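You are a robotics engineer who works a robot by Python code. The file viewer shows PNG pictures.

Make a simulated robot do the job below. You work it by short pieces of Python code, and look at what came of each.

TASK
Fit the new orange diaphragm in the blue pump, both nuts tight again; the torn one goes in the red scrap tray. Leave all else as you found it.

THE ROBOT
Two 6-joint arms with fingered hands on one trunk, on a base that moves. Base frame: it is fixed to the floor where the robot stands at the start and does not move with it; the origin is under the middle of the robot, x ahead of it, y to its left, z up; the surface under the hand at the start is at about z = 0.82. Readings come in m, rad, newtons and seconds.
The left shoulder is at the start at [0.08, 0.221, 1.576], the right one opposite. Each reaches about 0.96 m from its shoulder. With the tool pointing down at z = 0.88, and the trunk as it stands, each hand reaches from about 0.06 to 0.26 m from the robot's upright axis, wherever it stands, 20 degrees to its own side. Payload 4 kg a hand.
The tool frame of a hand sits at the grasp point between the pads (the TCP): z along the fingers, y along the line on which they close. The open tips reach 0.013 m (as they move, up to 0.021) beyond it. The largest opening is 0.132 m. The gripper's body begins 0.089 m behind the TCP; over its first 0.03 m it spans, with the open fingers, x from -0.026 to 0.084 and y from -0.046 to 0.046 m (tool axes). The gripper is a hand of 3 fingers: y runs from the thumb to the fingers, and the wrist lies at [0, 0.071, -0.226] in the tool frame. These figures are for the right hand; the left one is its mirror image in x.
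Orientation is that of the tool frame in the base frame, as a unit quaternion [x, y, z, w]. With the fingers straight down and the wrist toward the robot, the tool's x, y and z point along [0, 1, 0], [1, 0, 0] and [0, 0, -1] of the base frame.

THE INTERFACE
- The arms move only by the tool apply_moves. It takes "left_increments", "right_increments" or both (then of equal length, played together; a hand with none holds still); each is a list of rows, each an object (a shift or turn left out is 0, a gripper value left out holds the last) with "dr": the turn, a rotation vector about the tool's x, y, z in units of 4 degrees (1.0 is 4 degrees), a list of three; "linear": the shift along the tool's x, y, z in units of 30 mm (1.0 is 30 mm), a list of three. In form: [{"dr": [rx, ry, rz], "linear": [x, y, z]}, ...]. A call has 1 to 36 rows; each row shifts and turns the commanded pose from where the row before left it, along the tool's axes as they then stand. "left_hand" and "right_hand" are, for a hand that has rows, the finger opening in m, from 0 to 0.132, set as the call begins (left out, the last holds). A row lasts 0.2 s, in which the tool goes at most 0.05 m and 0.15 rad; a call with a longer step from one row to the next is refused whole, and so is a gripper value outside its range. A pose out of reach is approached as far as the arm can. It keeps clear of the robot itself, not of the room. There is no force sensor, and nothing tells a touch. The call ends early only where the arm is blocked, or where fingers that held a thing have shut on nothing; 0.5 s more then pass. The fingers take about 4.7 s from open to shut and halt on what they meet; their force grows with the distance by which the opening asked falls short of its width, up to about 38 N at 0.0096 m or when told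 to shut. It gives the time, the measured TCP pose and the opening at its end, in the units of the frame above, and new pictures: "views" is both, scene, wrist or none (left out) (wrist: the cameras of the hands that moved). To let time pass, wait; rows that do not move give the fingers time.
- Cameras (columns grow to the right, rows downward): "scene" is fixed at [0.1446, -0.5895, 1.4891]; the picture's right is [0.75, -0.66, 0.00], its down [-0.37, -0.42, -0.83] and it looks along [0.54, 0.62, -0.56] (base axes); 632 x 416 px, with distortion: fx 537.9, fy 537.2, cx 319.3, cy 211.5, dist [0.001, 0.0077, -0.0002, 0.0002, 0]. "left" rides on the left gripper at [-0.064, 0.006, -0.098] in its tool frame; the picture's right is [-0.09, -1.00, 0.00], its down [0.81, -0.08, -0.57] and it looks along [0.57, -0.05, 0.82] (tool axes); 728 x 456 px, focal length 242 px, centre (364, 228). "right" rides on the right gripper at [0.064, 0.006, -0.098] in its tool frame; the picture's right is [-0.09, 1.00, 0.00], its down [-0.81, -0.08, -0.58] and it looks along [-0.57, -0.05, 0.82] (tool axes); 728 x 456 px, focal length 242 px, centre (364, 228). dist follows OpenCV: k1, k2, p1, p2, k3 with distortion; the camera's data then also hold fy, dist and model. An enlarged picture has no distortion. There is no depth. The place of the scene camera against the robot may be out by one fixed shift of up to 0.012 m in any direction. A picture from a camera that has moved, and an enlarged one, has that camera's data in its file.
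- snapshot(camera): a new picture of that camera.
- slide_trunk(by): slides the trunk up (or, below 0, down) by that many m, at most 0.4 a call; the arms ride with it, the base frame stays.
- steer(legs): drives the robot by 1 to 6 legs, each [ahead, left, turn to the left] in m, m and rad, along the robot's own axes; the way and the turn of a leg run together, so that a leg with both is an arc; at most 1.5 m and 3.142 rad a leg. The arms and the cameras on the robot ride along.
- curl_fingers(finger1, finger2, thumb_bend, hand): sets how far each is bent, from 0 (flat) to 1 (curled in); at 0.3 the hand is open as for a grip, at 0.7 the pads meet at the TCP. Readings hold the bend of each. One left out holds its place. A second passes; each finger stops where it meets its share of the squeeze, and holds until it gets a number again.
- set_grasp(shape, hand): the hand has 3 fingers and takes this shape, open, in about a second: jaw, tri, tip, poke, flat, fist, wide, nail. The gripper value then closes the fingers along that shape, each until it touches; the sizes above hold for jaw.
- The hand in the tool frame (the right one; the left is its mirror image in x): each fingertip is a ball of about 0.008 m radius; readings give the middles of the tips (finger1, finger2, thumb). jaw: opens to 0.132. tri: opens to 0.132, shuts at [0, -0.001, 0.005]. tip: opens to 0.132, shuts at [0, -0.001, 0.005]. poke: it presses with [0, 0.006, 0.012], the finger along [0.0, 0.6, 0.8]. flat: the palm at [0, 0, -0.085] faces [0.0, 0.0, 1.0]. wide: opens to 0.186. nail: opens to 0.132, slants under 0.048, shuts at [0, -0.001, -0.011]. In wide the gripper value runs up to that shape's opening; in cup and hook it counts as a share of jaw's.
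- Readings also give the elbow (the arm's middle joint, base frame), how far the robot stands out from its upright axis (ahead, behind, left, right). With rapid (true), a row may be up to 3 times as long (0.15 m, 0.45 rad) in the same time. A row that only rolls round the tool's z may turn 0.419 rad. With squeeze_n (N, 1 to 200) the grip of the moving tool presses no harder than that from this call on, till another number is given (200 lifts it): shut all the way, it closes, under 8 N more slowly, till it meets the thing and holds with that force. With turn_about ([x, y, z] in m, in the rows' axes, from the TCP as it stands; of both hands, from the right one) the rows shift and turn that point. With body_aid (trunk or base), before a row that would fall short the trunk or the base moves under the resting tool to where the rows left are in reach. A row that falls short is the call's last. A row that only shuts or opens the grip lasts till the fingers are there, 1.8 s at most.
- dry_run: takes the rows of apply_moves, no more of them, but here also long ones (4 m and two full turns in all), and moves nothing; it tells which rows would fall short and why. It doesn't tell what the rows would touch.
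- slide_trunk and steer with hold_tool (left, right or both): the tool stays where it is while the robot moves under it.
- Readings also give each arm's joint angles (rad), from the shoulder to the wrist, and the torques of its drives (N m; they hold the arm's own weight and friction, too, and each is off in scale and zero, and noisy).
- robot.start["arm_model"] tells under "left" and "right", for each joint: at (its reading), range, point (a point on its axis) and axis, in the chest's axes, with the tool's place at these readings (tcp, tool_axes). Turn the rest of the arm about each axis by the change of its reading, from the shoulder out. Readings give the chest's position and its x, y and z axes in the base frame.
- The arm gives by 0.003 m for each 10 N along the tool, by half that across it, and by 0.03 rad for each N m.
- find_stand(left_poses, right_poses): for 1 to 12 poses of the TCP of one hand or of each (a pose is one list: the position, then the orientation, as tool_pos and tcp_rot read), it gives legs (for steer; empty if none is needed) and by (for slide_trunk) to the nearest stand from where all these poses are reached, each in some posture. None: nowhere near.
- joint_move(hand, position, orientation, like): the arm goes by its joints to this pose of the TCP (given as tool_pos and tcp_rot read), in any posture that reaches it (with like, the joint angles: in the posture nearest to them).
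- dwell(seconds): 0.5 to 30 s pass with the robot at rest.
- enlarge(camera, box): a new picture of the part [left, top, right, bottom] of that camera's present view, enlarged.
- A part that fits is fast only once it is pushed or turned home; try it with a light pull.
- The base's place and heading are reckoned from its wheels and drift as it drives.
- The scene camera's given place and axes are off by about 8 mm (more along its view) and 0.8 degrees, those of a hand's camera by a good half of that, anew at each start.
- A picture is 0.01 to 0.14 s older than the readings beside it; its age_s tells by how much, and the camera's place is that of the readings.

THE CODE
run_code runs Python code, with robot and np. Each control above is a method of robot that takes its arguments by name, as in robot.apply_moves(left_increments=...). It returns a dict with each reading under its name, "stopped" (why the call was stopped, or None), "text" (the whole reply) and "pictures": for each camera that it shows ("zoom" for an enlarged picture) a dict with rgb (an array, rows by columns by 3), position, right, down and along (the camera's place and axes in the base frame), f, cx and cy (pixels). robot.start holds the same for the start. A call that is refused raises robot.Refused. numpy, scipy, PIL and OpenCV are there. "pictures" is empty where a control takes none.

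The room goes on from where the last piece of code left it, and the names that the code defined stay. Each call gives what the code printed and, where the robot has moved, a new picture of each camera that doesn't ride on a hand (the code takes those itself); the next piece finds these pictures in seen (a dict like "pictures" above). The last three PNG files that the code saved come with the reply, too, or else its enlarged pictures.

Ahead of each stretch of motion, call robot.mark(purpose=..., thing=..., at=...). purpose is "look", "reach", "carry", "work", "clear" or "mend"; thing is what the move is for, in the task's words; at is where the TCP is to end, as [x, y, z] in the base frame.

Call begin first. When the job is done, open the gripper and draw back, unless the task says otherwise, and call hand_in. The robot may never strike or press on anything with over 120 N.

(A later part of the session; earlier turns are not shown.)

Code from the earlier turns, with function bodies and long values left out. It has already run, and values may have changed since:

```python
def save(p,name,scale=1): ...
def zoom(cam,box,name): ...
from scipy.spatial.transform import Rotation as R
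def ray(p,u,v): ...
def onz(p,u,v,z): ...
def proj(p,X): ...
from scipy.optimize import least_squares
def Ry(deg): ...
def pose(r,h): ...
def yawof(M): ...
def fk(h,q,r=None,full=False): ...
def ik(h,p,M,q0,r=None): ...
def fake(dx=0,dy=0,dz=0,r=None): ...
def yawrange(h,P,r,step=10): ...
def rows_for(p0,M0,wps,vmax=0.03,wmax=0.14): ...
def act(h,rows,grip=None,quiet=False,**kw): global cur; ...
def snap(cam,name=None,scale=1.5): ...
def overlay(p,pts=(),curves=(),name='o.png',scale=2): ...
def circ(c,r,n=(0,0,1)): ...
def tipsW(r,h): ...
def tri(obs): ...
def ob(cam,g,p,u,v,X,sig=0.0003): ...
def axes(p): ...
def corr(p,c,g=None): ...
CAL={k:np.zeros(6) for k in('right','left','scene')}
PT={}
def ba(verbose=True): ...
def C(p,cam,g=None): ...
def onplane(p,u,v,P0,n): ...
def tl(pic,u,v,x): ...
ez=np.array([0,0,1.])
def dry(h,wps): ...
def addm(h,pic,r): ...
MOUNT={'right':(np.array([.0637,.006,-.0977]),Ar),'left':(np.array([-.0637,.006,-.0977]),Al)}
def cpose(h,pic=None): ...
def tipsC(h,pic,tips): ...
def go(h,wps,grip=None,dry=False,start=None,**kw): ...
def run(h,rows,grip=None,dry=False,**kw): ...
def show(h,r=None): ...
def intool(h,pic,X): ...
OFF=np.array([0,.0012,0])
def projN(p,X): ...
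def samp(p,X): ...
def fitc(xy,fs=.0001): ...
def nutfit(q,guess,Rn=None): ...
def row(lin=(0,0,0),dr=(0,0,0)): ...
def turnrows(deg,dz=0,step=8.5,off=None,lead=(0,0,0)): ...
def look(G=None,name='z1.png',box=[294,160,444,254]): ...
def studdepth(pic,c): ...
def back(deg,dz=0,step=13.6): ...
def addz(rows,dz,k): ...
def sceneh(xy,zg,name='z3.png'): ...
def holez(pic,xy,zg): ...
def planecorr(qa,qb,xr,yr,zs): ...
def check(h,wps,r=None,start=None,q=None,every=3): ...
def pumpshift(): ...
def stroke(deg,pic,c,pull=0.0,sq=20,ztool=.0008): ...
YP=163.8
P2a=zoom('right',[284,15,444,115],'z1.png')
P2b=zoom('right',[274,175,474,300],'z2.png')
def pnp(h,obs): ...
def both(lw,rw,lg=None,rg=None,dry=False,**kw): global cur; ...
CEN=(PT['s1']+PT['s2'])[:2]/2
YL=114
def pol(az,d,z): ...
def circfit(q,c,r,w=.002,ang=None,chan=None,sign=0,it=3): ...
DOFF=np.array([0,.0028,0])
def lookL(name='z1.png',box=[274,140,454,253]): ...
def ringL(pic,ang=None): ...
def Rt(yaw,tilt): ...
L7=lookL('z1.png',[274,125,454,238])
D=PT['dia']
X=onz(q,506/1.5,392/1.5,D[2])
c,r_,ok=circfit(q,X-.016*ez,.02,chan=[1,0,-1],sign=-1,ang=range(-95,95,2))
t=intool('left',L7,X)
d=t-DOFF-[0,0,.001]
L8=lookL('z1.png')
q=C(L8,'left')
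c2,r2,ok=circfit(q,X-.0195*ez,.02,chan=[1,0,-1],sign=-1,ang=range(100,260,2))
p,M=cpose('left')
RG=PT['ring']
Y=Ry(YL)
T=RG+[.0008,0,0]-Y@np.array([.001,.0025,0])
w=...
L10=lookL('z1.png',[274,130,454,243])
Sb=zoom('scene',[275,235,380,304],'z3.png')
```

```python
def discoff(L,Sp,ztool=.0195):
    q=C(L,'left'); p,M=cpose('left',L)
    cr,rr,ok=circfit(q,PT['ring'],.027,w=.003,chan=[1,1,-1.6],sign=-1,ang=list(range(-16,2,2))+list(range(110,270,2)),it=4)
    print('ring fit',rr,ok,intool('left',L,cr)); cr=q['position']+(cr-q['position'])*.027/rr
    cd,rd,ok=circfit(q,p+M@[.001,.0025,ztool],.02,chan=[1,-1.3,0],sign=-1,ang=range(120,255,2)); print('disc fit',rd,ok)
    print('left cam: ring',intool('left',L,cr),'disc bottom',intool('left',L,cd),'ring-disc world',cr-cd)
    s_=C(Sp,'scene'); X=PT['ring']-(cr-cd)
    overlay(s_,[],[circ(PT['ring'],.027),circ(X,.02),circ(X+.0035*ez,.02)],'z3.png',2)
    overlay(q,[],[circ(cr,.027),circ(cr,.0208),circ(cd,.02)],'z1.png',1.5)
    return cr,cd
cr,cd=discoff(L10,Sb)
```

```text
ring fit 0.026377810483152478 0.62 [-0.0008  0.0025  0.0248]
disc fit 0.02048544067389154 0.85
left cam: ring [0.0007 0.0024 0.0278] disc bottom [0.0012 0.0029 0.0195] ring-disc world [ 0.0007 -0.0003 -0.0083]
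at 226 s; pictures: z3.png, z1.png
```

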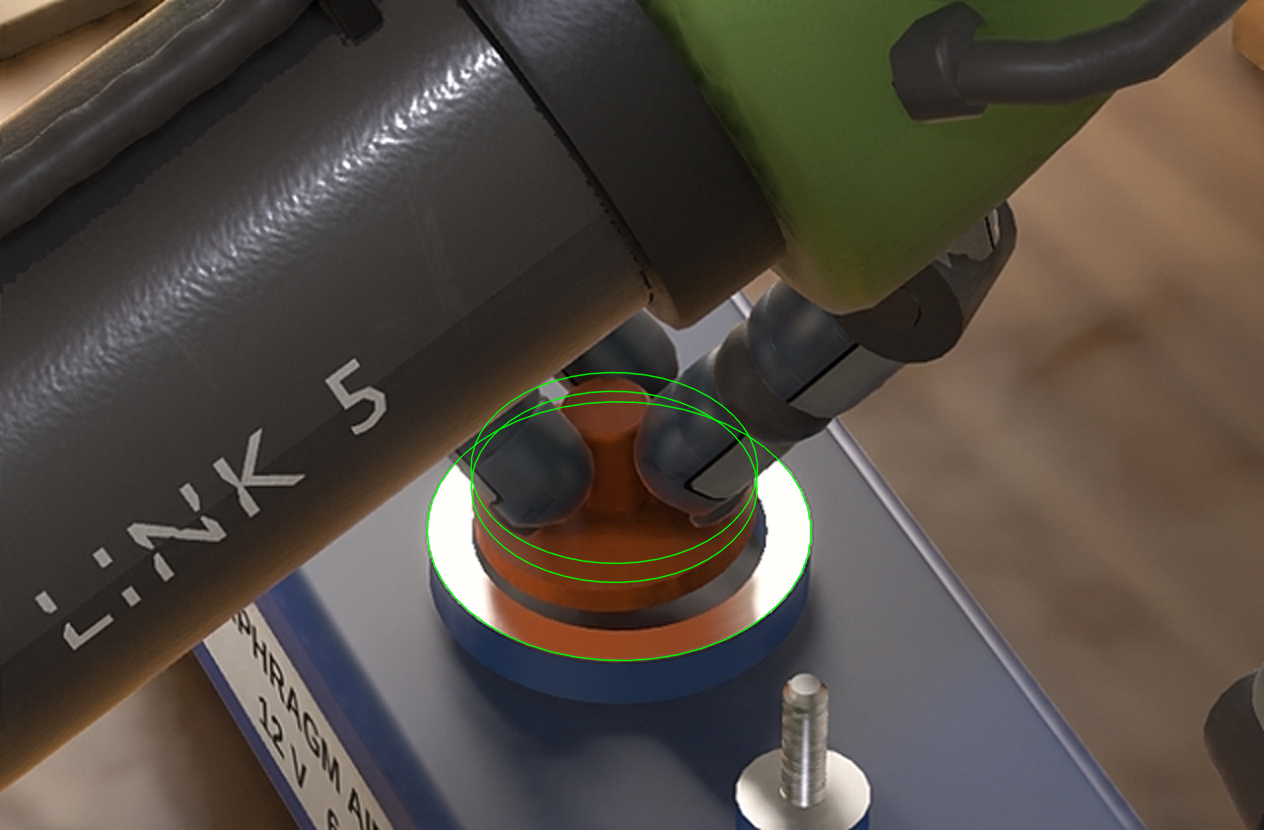

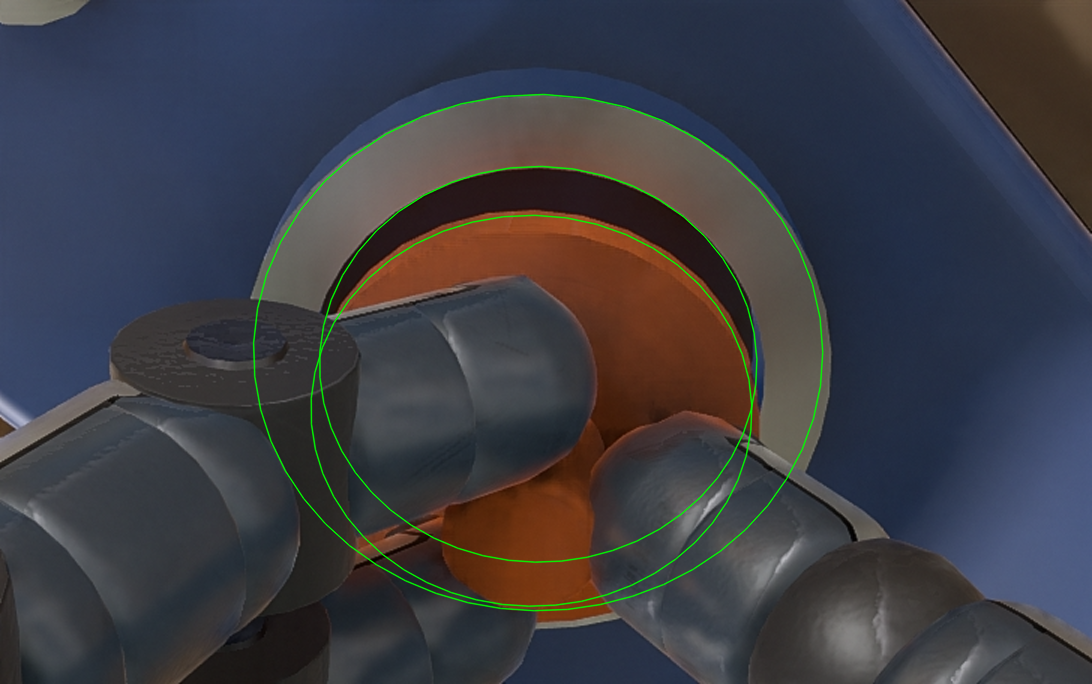

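```python
def fitround(items,c0):
    """items: (pic, u, v, radius, dz): edge points of circles at height dz over the centre"""
    def f(c): return [ (np.linalg.norm((onz(q_,u,v,c[2]+dz)-c)[:2])-r_)/.0001 for q_,u,v,r_,dz in items]
    s=least_squares(f,c0,x_scale=.001); return s.x,np.round(s.fun,1)
q=C(L10,'left')
cr,e=fitround([(q,u/1.5,v/1.5,.027,0) for u,v in [(540,94),(831,360),(808,468),(251,298),(560,628)]]+[(q,u/1.5,v/1.5,.0208,0) for u,v in [(538,168),(764,375),(322,313)]],PT['ring']); print(cr,e,intool('left',L10,cr))
q2=dict(q); q2['position']=q['position']+PT['ring']-cr
s_=C(Sb,'scene')
cd,e=fitround([(q2,535/1.5,210/1.5,.02,0),(q2,340/1.5,311/1.5,.02,0),(q2,759/1.5,425/1.5,.02,.0035),(q2,560/1.5,622/1.5,.02,.0035),(s_,616/2,610/2,.02,0),(s_,476/2,515/2,.02,.001),(s_,755/2,520/2,.02,0)],PT['ring']+[0,0,.004]); print(cd,e,'disc-ring',cd-PT['ring'])
st=tri([(q2,520/1.5,544/1.5),(s_,608/2,405/2)]); print(st,st[0]-cd)
overlay(s_,[],[circ(cd,.02),circ(cd+.0035*ez,.02)],'z3.png',2)
overlay(q2,[],[circ(PT['ring'],.027),circ(cd,.02),circ(cd+.0035*ez,.02)],'z1.png',1.5)
```

```text
[ 0.5903 -0.0843  0.8826] [ 0.6 -1.3 -0.  -0.5  1.2  1.4 -0.2 -1. ] [-0.0007  0.0025  0.0227]
[ 0.5887 -0.0842  0.8843] [-1.5 -0.3 -2.3 -0.7  0.3 -5.3 -2.9] disc-ring [-0.0011 -0.0004  0.0038]
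(array([ 0.588 , -0.0834,  0.9039]), [0.0001, 0.0001]) [-0.0007  0.0008  0.0197]
at 226 s; pictures: z3.png, z1.png
```

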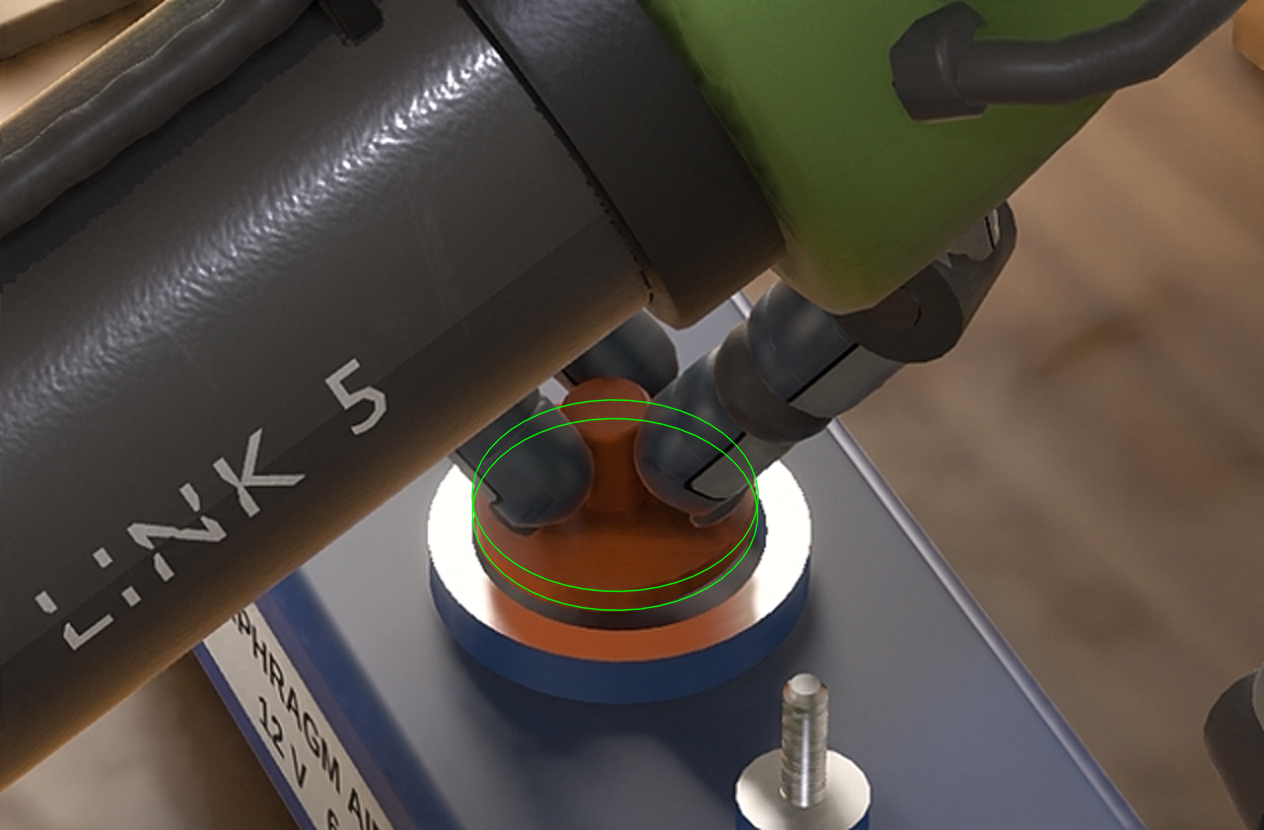

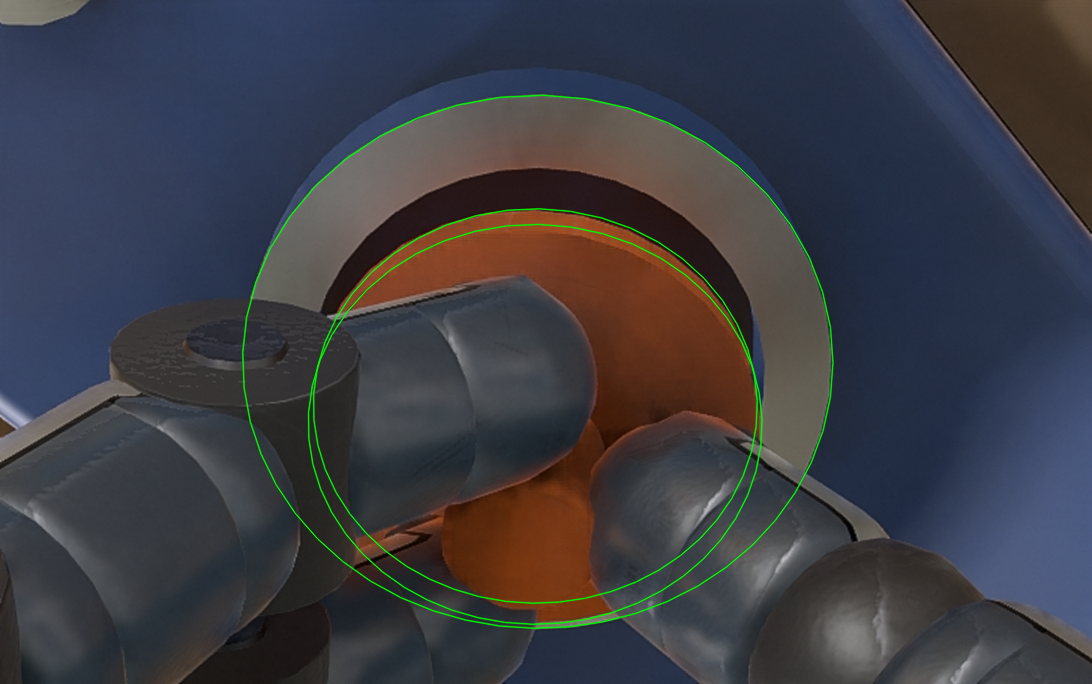

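```python
p,M=cpose('left')
run('left',[row(M.T@[.0011,.0003,-.001]),row(M.T@[0,0,-.0015]),row(M.T@[0,0,-.002]),row(M.T@[0,0,-.002])])
L11=lookL('z1.png',[274,130,454,243])
Sb=zoom('scene',[275,235,380,304],'a.jpg'); save(Sb,'z3.png',2)
```

```text
t 226.9 left [ 0.5923 -0.0859  0.8981] yaw 114.2 z-axis [ 0.002 -0.001 -1.   ] w 0.001 q [-0.599, 0.489, 0.0, 1.258, 0.379, -1.15, 2.539] chestz 1.4155 stop None
    tips [[-0.0129, 0.0067, 0.0052], [0.0114, 0.0106, 0.0057], [0.0004, -0.0105, 0.0045]] tq [0.73, 20.03, -0.84, 8.47, 0.2, 0.6, -0.02]
at 227 s; pictures: scene, z1.png, z3.png
```

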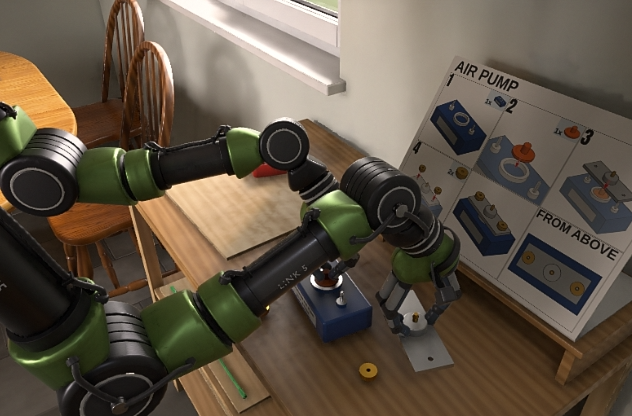

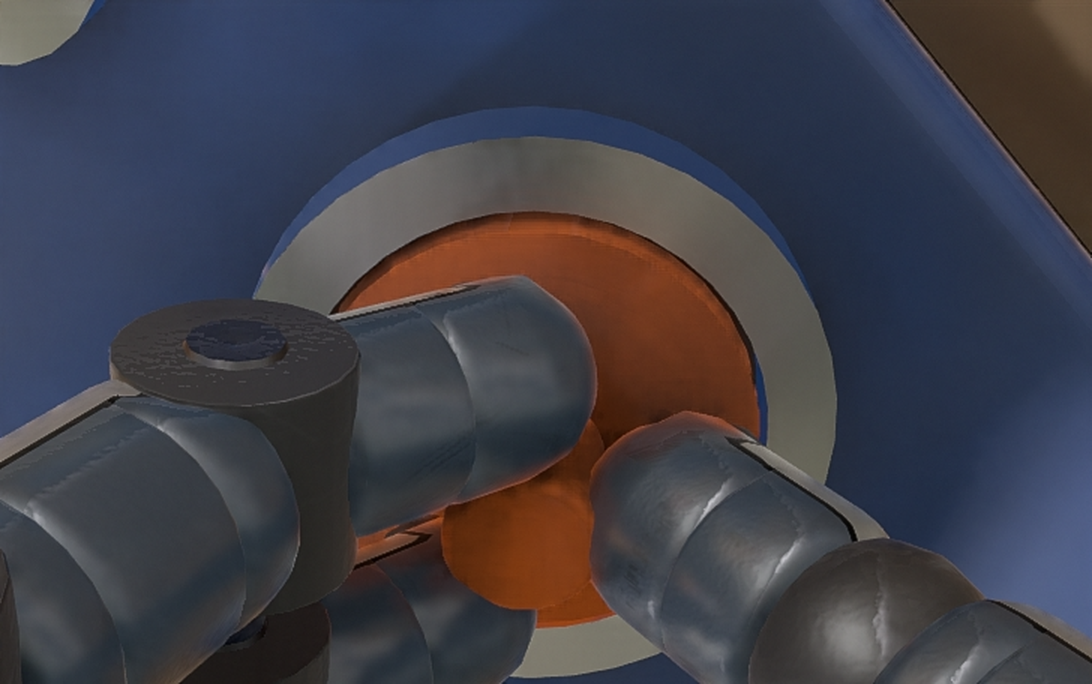

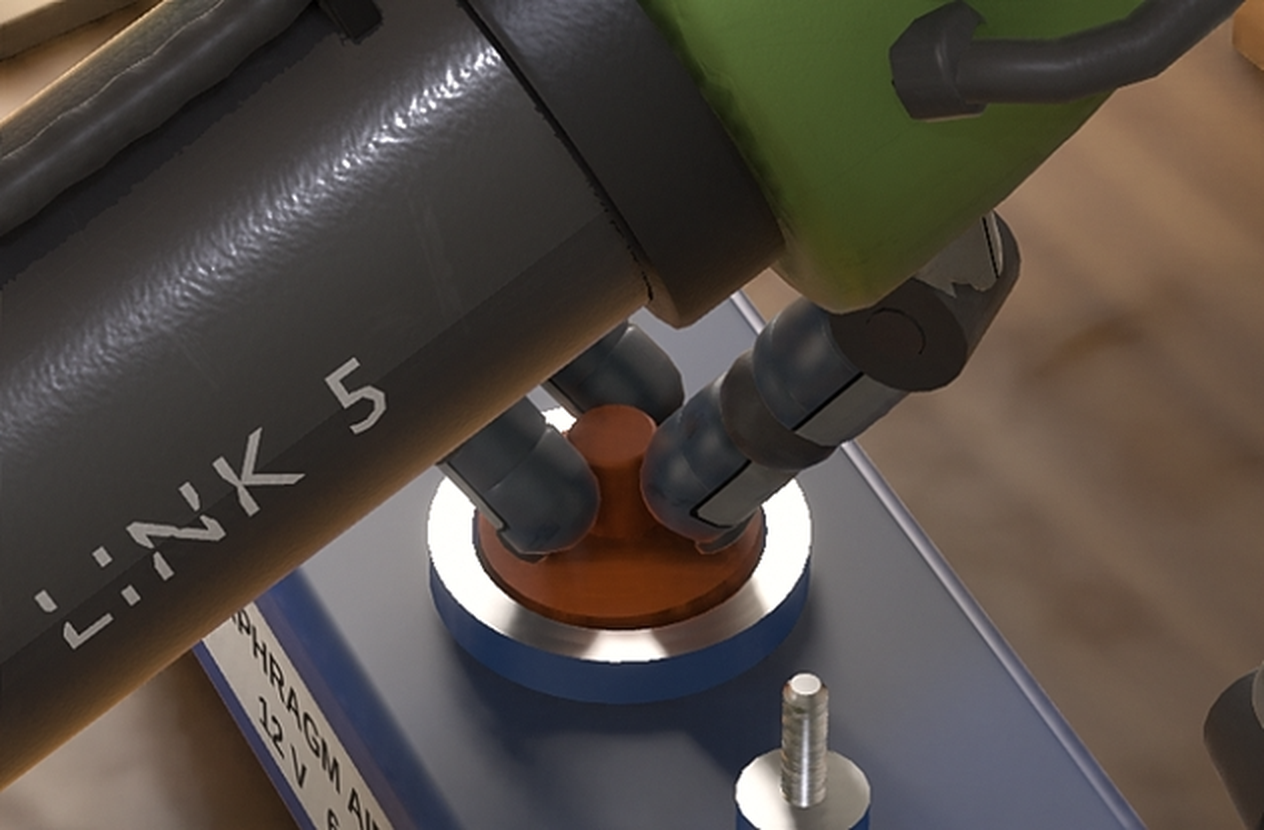

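```python
robot.mark(purpose='work',thing='new orange diaphragm (seat it)',at=[.592,-.086,.892])
run('left',[row([0,0,.002])]*3+[row([0,0,.001])])
L12=lookL('z2.png',[274,130,454,243])
robot.mark(purpose='clear',thing='new orange diaphragm',at=[.592,-.086,.92])
run('left',[row([0,0,-.001]),row([0,0,-.001]),row()],grip=0.02)
L13=lookL('z1.png',[274,140,454,253])
Sb=zoom('scene',[275,235,380,304],'a.jpg')
overlay(C(Sb,'scene'),[PT['old']],[circ(PT['old'],.0063)],'z3.png',2)
```

```text
t 227.7 left [ 0.5933 -0.0864  0.8933] yaw 114.2 z-axis [ 0.002 -0.001 -1.   ] w 0.001 q [-0.599, 0.492, 0.0, 1.239, 0.38, -1.136, 2.534] chestz 1.4168 stop None
    tips [[-0.0128, 0.0076, 0.004], [0.0114, 0.0106, 0.0057], [0.0004, -0.0105, 0.0045]] tq [0.36, 18.8, -0.67, 6.98, 0.2, 0.48, -0.07]
t 228.8 left [ 0.5932 -0.0862  0.8938] yaw 114.2 z-axis [ 0.003 -0.002 -1.   ] w 0.0213 q [-0.599, 0.49, 0.0, 1.244, 0.38, -1.138, 2.534] chestz 1.4167 stop None
    tips [[-0.0121, 0.0181, 0.0045], [0.0123, 0.0176, 0.0046], [-0.0003, -0.0187, 0.0041]] tq [0.16, 19.24, -1.01, 8.18, 0.18, 0.4, -0.11]
at 229 s; pictures: scene, z2.png, z1.png, z3.png
```

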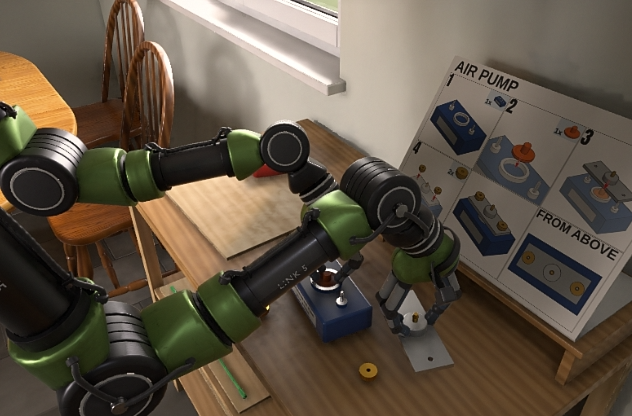

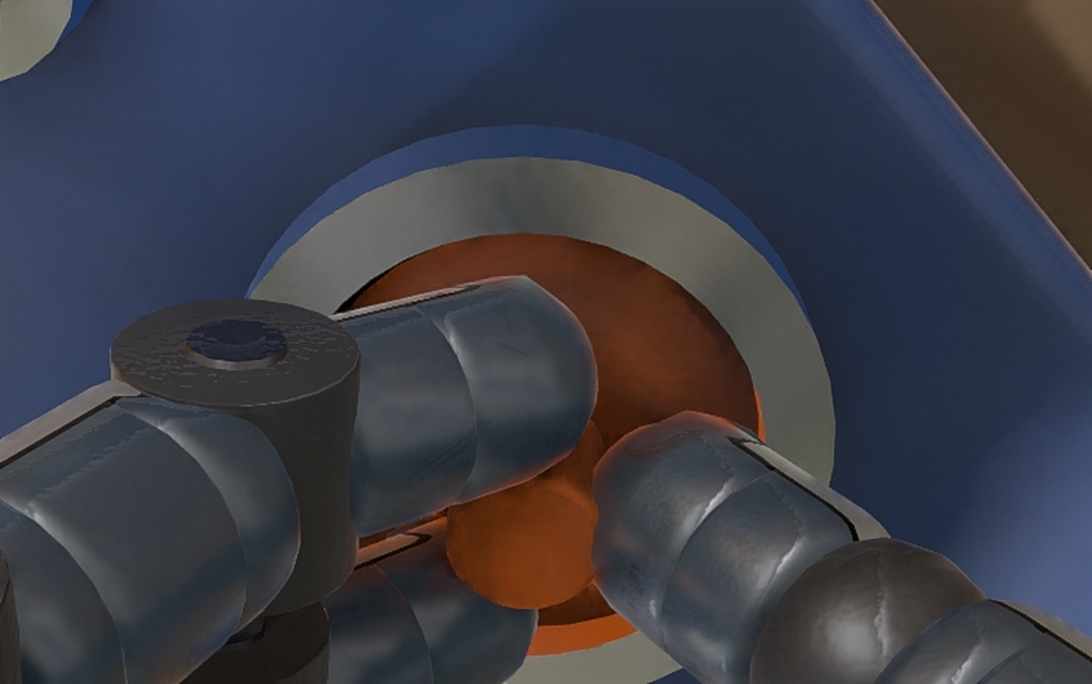

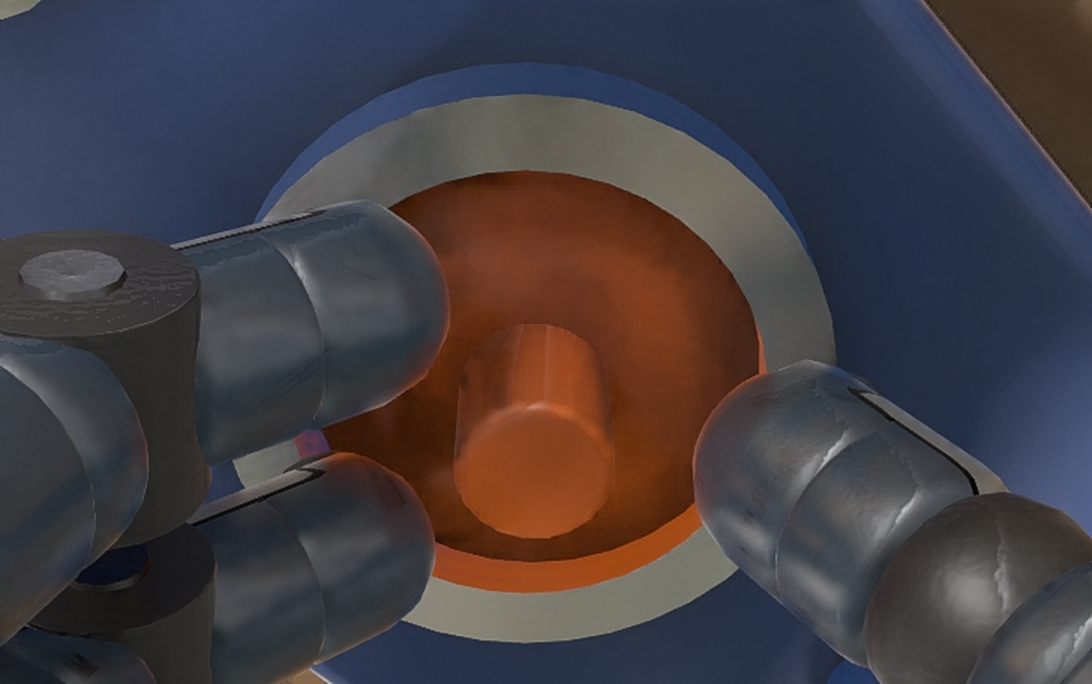

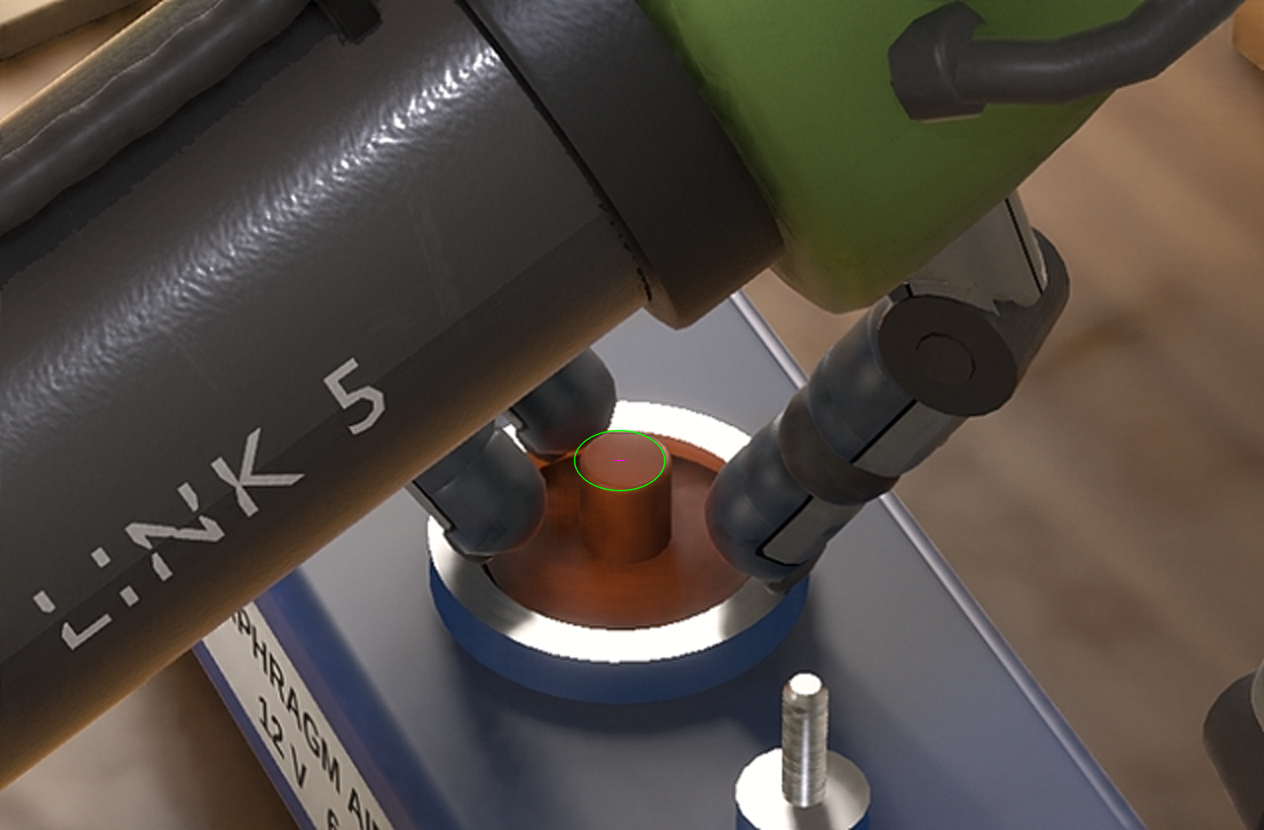

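```python
P5a=zoom('right',[284,15,444,115],'a.jpg'); P5b=zoom('right',[294,205,454,305],'a.jpg')
save(P5a,'z1.png',1.5); save(P5b,'z2.png',1.5)
P5s=zoom('scene',[365,290,485,385],'a.jpg'); save(P5s,'z3.png',1.5)
```

```text
at 229 s; pictures: z1.png, z2.png, z3.png
```

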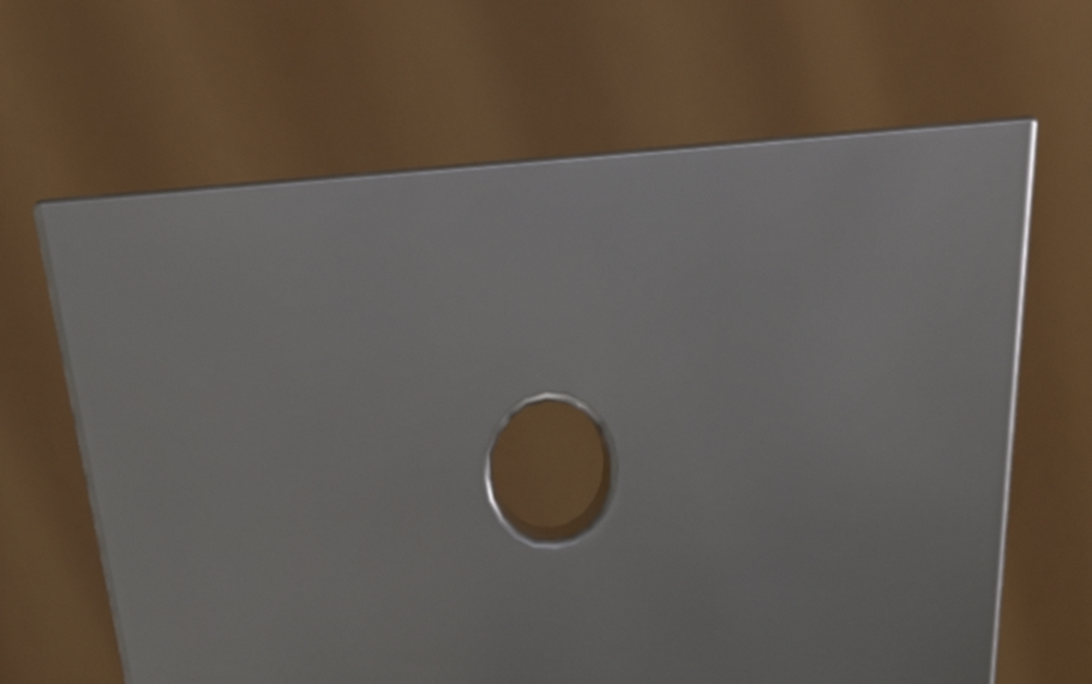

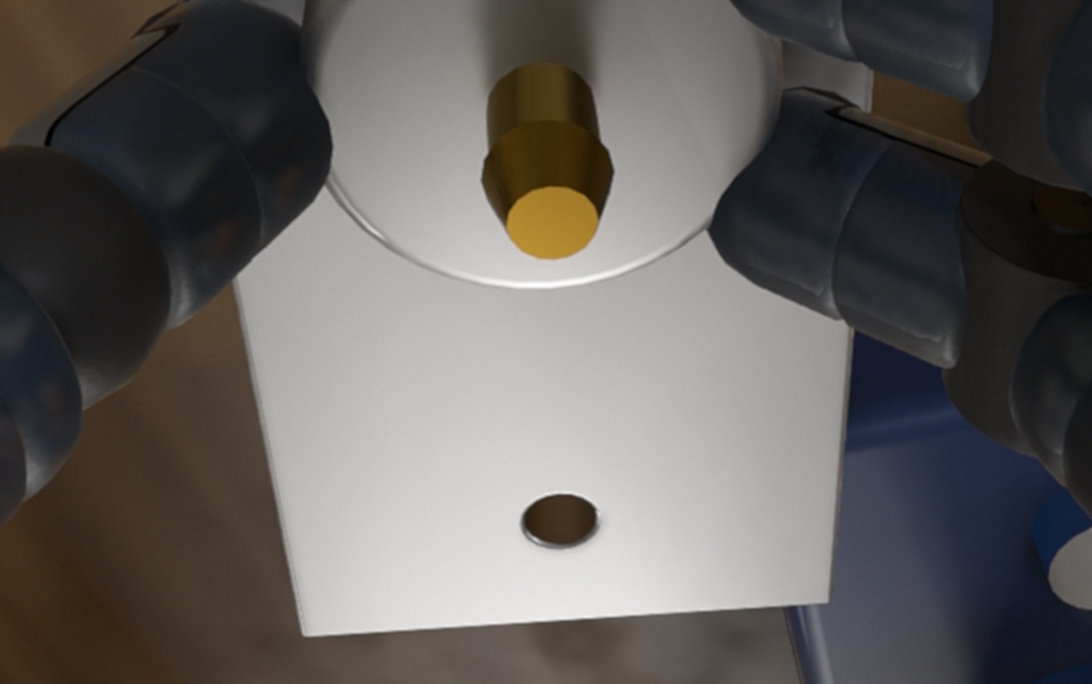

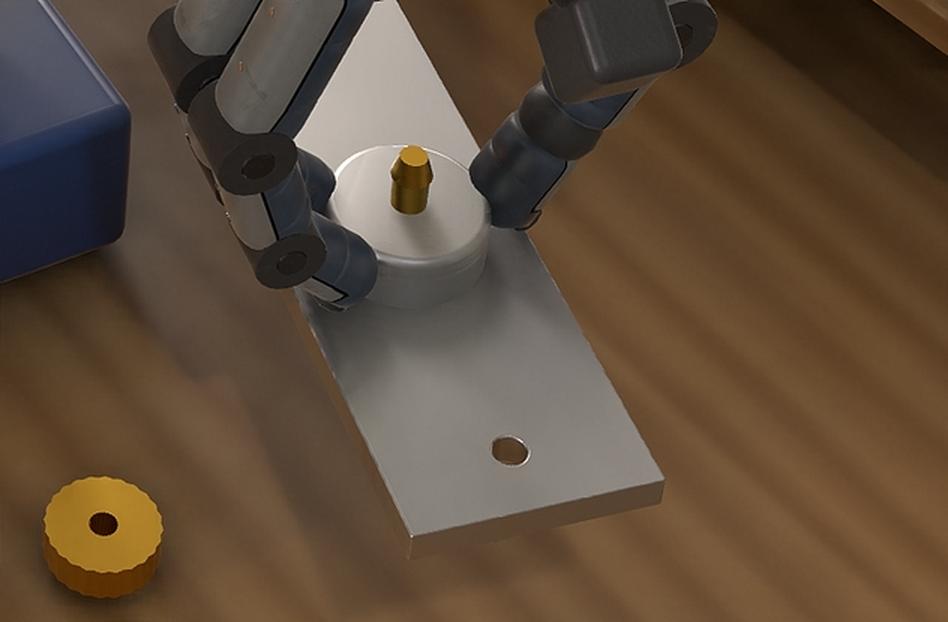

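```python
ZP=np.mean([PT[k][2] for k in('cFL','cFR','cNL','cNR')])
PT['h1']=np.r_[PT['s1'][:2],ZP]; PT['h2']=np.r_[PT['s2'][:2],ZP]
def atpose(h,pic,p,M):
    t,A=MOUNT[h]; q=dict(pic); q['position']=p+M@t; q['right'],q['down'],q['along']=(M@A).T; return corr(q,CAL[h])
def pnp2(h,obs,p0,M0,sp=.02,sr=.1):
    def f(x):
        p=p0+x[:3]; M=R.from_rotvec(x[3:]).as_matrix()@M0
        return np.r_[np.concatenate([(proj(atpose(h,p_,p,M),PT[X] if isinstance(X,str) else X)-[u,v])/p_['f']*.12/.0001 for p_,u,v,X in obs]),x[:3]/sp,x[3:]/sr]
    s=least_squares(f,np.zeros(6),x_scale=.001); p=p0+s.x[:3]; M=R.from_rotvec(s.x[3:]).as_matrix()@M0
    print('pnp',p,'yaw %.2f'%yawof(M),M[:,2],'res',s.fun[:-6].round(1)); return p,M
p0=np.r_[CEN,.902]; M0=Ry(YP)
pnp2('right',[(P2a,11,146,'cFR'),(P2a,678,75,'cNR'),(P2b,360,228.5,'nip'),(P2b,238,444,'cFL'),(P2b,519,428,'cNL'),(P2b,374,383,'h2')],p0,M0)
ps,Ms=pnp2('right',[(P5a,37/1.5,204/1.5,'cFR'),(P5a,1036/1.5,119/1.5,'cNR'),(P5a,551.5/1.5,471/1.5,'h1'),(P5b,552.5/1.5,223/1.5,'nip'),(P5b,304/1.5,636/1.5,'cFL'),(P5b,829/1.5,602/1.5,'cNL'),(P5b,560.5/1.5,520/1.5,'h2')],p0,M0)
p,M=cpose('right'); Q=M@Ms.T
s_=C(P5s,'scene')
for k,(u,v) in (('nip',(413,156)),('h1',(510,451)),('cFR',(664,480)),('cNR',(413,536))): print(k,proj(s_,p+Q@(PT[k]-ps))*1.5-[u,v])
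```

```text
pnp [ 0.5909 -0.0839  0.9029] yaw 163.90 [ 0.0041 -0.0014 -1.    ] res [-0.7 -0.4  0.3  0.5 -0.1 -0.7  1.  -0.5 -1.9  0.1  1.7  1.2]
pnp [ 0.5916 -0.0838  0.9025] yaw 164.70 [-0.0194 -0.0027 -0.9998] res [-1.3  0.8  1.2  0.2  0.2 -0.  -0.  -1.5 -0.8 -0.1 -0.9  0.2  1.5  0.3]
nip [4.9943 2.0269]
h1 [4.1421 1.7975]
cFR [5.7941 1.4883]
cNR [3.0449 1.6041]
at 229 s; pictures: none, as the robot has not moved
```

```python
pl,Ml=cpose('left'); pr_,Mr=cpose('right')
lw=[(pl+[0,0,.012],Ml,.006),(pl+[0,.005,.042],Ml,.015),([.61,.02,.945],Ry(124),.035),([.665,.22,.925],Ry(146),.04),([.675,.255,.915],Ry(150),.02)]
rw=[row()]*6+rows_for(pr_,Mr,[([.591,-.20,.943],Ry(158),.025),(ps+[0,-.015,.042],Ms,.027),(ps+[0,0,.034],Ms,.012),(ps+[0,0,.025],Ms,.005)])
check('left',lw)
robot.mark(purpose='carry',thing='pump cover',at=ps.round(4).tolist())
both(lw[:2],[row()],lg=0.02) if False else None
rowsL=rows_for(pl,Ml,lw)
both(rowsL,rw,lg=0.132)
P6a=zoom('right',[284,15,444,115],'a.jpg'); P6b=zoom('right',[294,205,454,305],'a.jpg')
save(P6a,'z1.png',1.5)
P6s=zoom('scene',[272,232,387,312],'a.jpg'); save(P6s,'z3.png',1.5)
u,v=proj(C(snap('left'),'left'),PT['s2']); print(u,v)
P6l=zoom('left',[int(u)-60,int(v)-38,int(u)+60,int(v)+38],'a.jpg'); save(P6l,'z2.png',1.5)
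```

```text
rows 16 min [-0.59  0.35  0.    1.24  0.35 -1.33  2.53] max [ 0.    0.5   0.    1.57  0.38 -1.14  2.62] err 0.0000 j6 worst row 8 elbow worst row 1
t 233.6 left [0.6772 0.2569 0.915 ] yaw 149.8 z-axis [-0.005  0.    -1.   ] w 0.1313 q [0.0, 0.375, 0.0, 1.489, 0.349, -1.257, 2.606] chestz 1.4167 stop None
    tips [[-0.012, 0.0743, 0.0046], [0.0122, 0.0736, 0.0044], [0.0, -0.0757, 0.004]] tq [0.17, 18.76, -0.57, 9.01, 0.1, 0.47, 0.03]
t 233.6 right [ 0.5924 -0.0842  0.9266] yaw 164.8 z-axis [-0.017 -0.001 -1.   ] w 0.0298 q [-0.197, 0.171, 0.0, 1.813, -0.297, -1.363, -2.712] chestz 1.4167 stop None
    tips [[0.0123, 0.0219, 0.0048], [-0.0117, 0.0225, 0.0032], [-0.0002, -0.0222, 0.0037]] tq [2.19, 11.85, -1.91, 9.58, -0.55, 0.6, 0.04]
412.25868565514656 410.3099196351184
at 234 s; pictures: scene, z1.png, z3.png, z2.png
```

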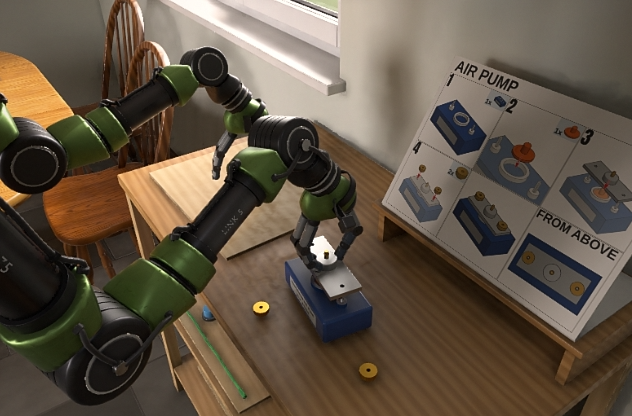

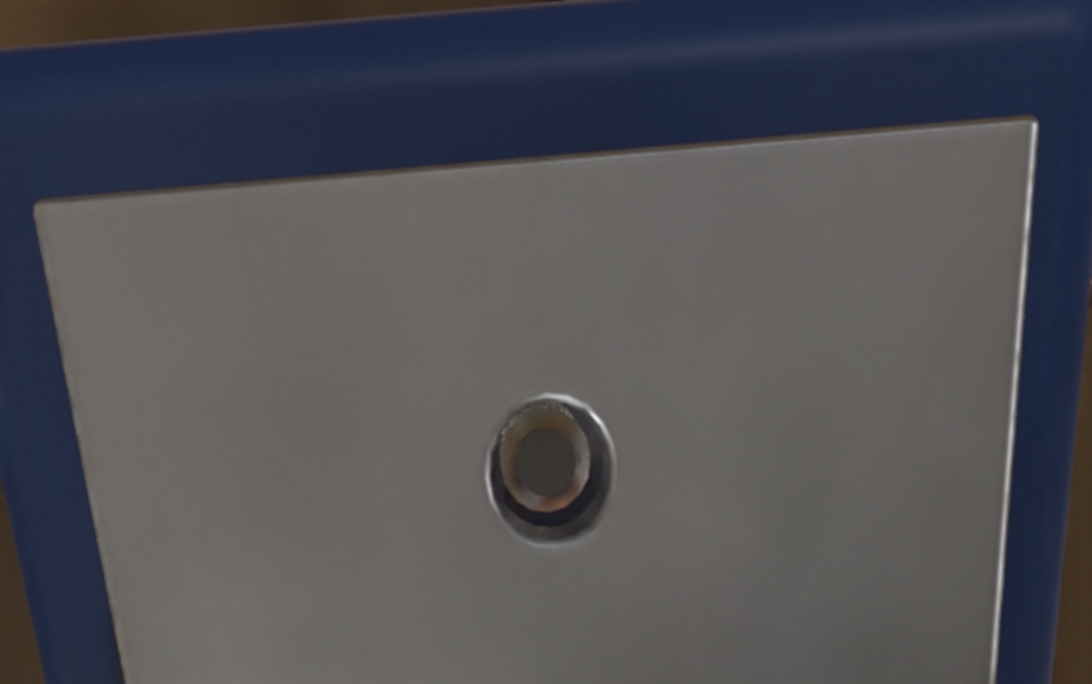

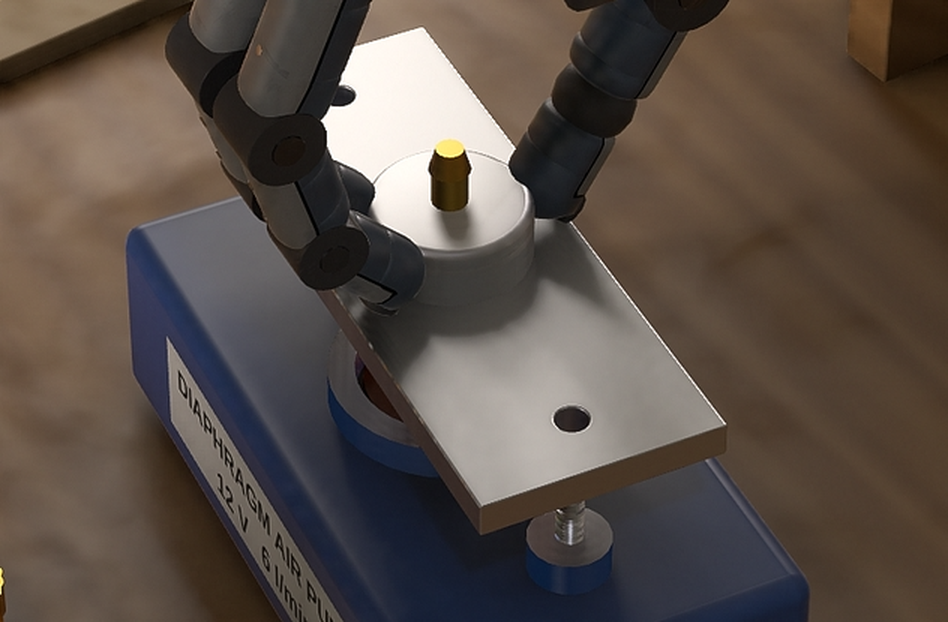

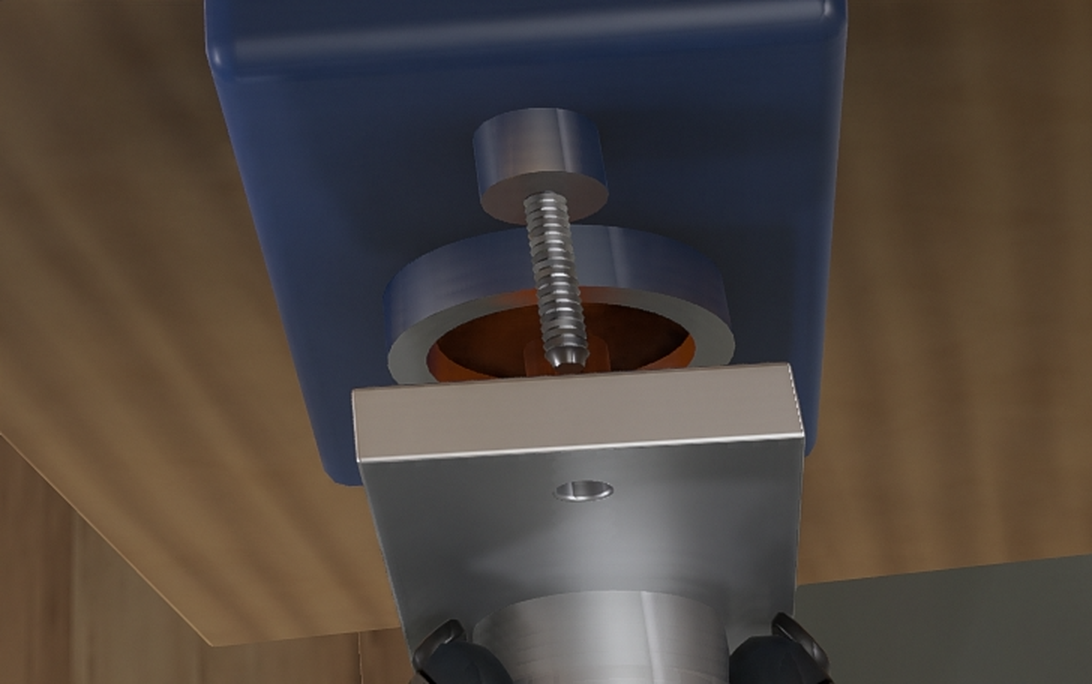

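```python
p,M=cpose('right')
run('right',[row(M.T@[0,0,-.0025])]*4+[row(M.T@[0,0,-.0035])]*3+[row(M.T@[0,0,-.0022])]*2)
P7a=zoom('right',[284,15,444,115],'z1.png')
P7s=zoom('scene',[272,232,387,312],'a.jpg'); overlay(C(P7s,'scene'),[PT[k] for k in('cFL','cFR','cNL','cNR','nip')],[],'z3.png',1.5)
P7l=zoom('left',[352,365,472,441],'z2.png')
```

```text
t 236.0 right [ 0.5941 -0.0842  0.9021] yaw 164.7 z-axis [-0.017 -0.001 -1.   ] w 0.0298 q [-0.195, 0.155, 0.0, 1.761, -0.3, -1.297, -2.691] chestz 1.4167 stop None
    tips [[0.0123, 0.0219, 0.0048], [-0.0117, 0.0225, 0.0032], [-0.0002, -0.0222, 0.0037]] tq [1.48, 10.18, -2.26, 8.93, -0.77, 0.49, 0.09]
at 236 s; pictures: scene, z1.png, z3.png, z2.png
```

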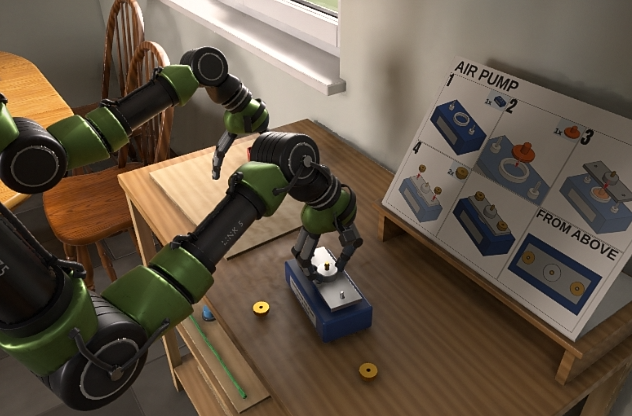

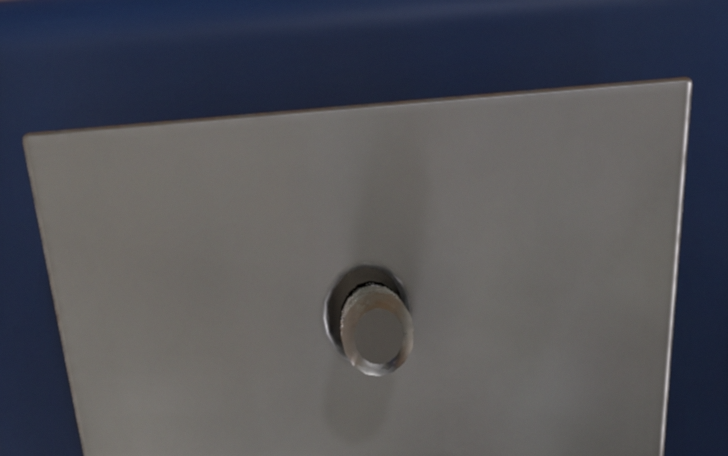

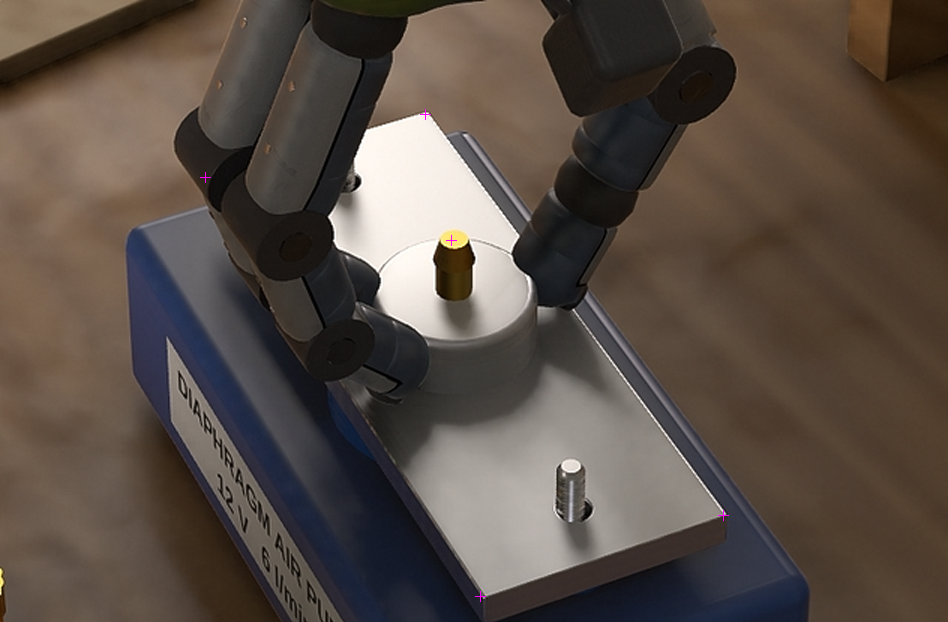

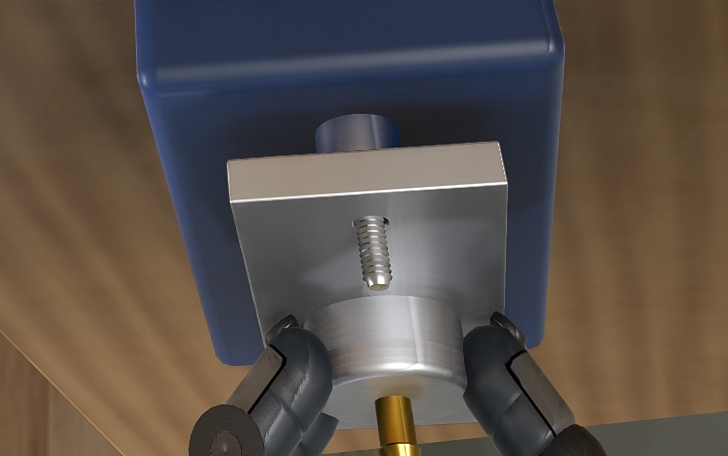

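```python
robot.mark(purpose='clear',thing='pump cover',at=[.592,-.084,.935])
run('right',[row(),row()],grip=0.042)
NUT2=np.array([.4908,-.025,.8345]); Y=Ry(118)
p,M=cpose('right')
robot.mark(purpose='reach',thing='far nut',at=NUT2.tolist())
w=[(p+[0,0,.02],M,.01),([.575,-.078,.937],Ry(156),.025),([.52,-.04,.925],Ry(134),.025),(NUT2+[.003,-.002,.06],Ry(120),.025),(NUT2+[0,0,.024]-Y@OFF,Y,.018)]
check('right',w); go('right',w)
pic,c=look(NUT2,'z1.png',[284,140,444,240])
Sb=zoom('scene',[230,230,390,350],'z3.png')
Lref=zoom('left',[352,365,472,441],'z2.png')
```

```text
t 237.4 right [ 0.5938 -0.0841  0.9026] yaw 164.7 z-axis [-0.016 -0.001 -1.   ] w 0.0421 q [-0.195, 0.155, 0.0, 1.763, -0.3, -1.299, -2.691] chestz 1.4167 stop None
    tips [[0.0116, 0.0292, 0.0053], [-0.0118, 0.0288, 0.0052], [0.0002, -0.0303, 0.004]] tq [0.78, 10.23, -2.03, 6.98, -0.65, 0.42, 0.14]
rows 12 min [-0.48  0.06  0.    1.74 -0.72 -1.79 -2.71] max [-0.19  0.18  0.    1.89 -0.3  -1.32 -1.72] err 0.0000 j6 worst row 9 elbow worst row 12
t 240.3 right [ 0.4896 -0.0276  0.8568] yaw 117.9 z-axis [ 0.001 -0.006 -1.   ] w 0.0421 q [-0.487, 0.049, 0.0, 1.752, -0.717, -1.745, -1.723] chestz 1.4158 stop None
    tips [[0.0116, 0.0292, 0.0053], [-0.0118, 0.0288, 0.0052], [0.0002, -0.0303, 0.004]] tq [1.67, 8.02, -2.39, 6.62, -0.87, -0.04, 0.09]
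nut world [ 0.4908 -0.0257  0.835 ] tool [-0.002   0.0012  0.0219] ro 0.01339 ok 1.00
at 240 s; pictures: scene, z1.png, z3.png, z2.png
```

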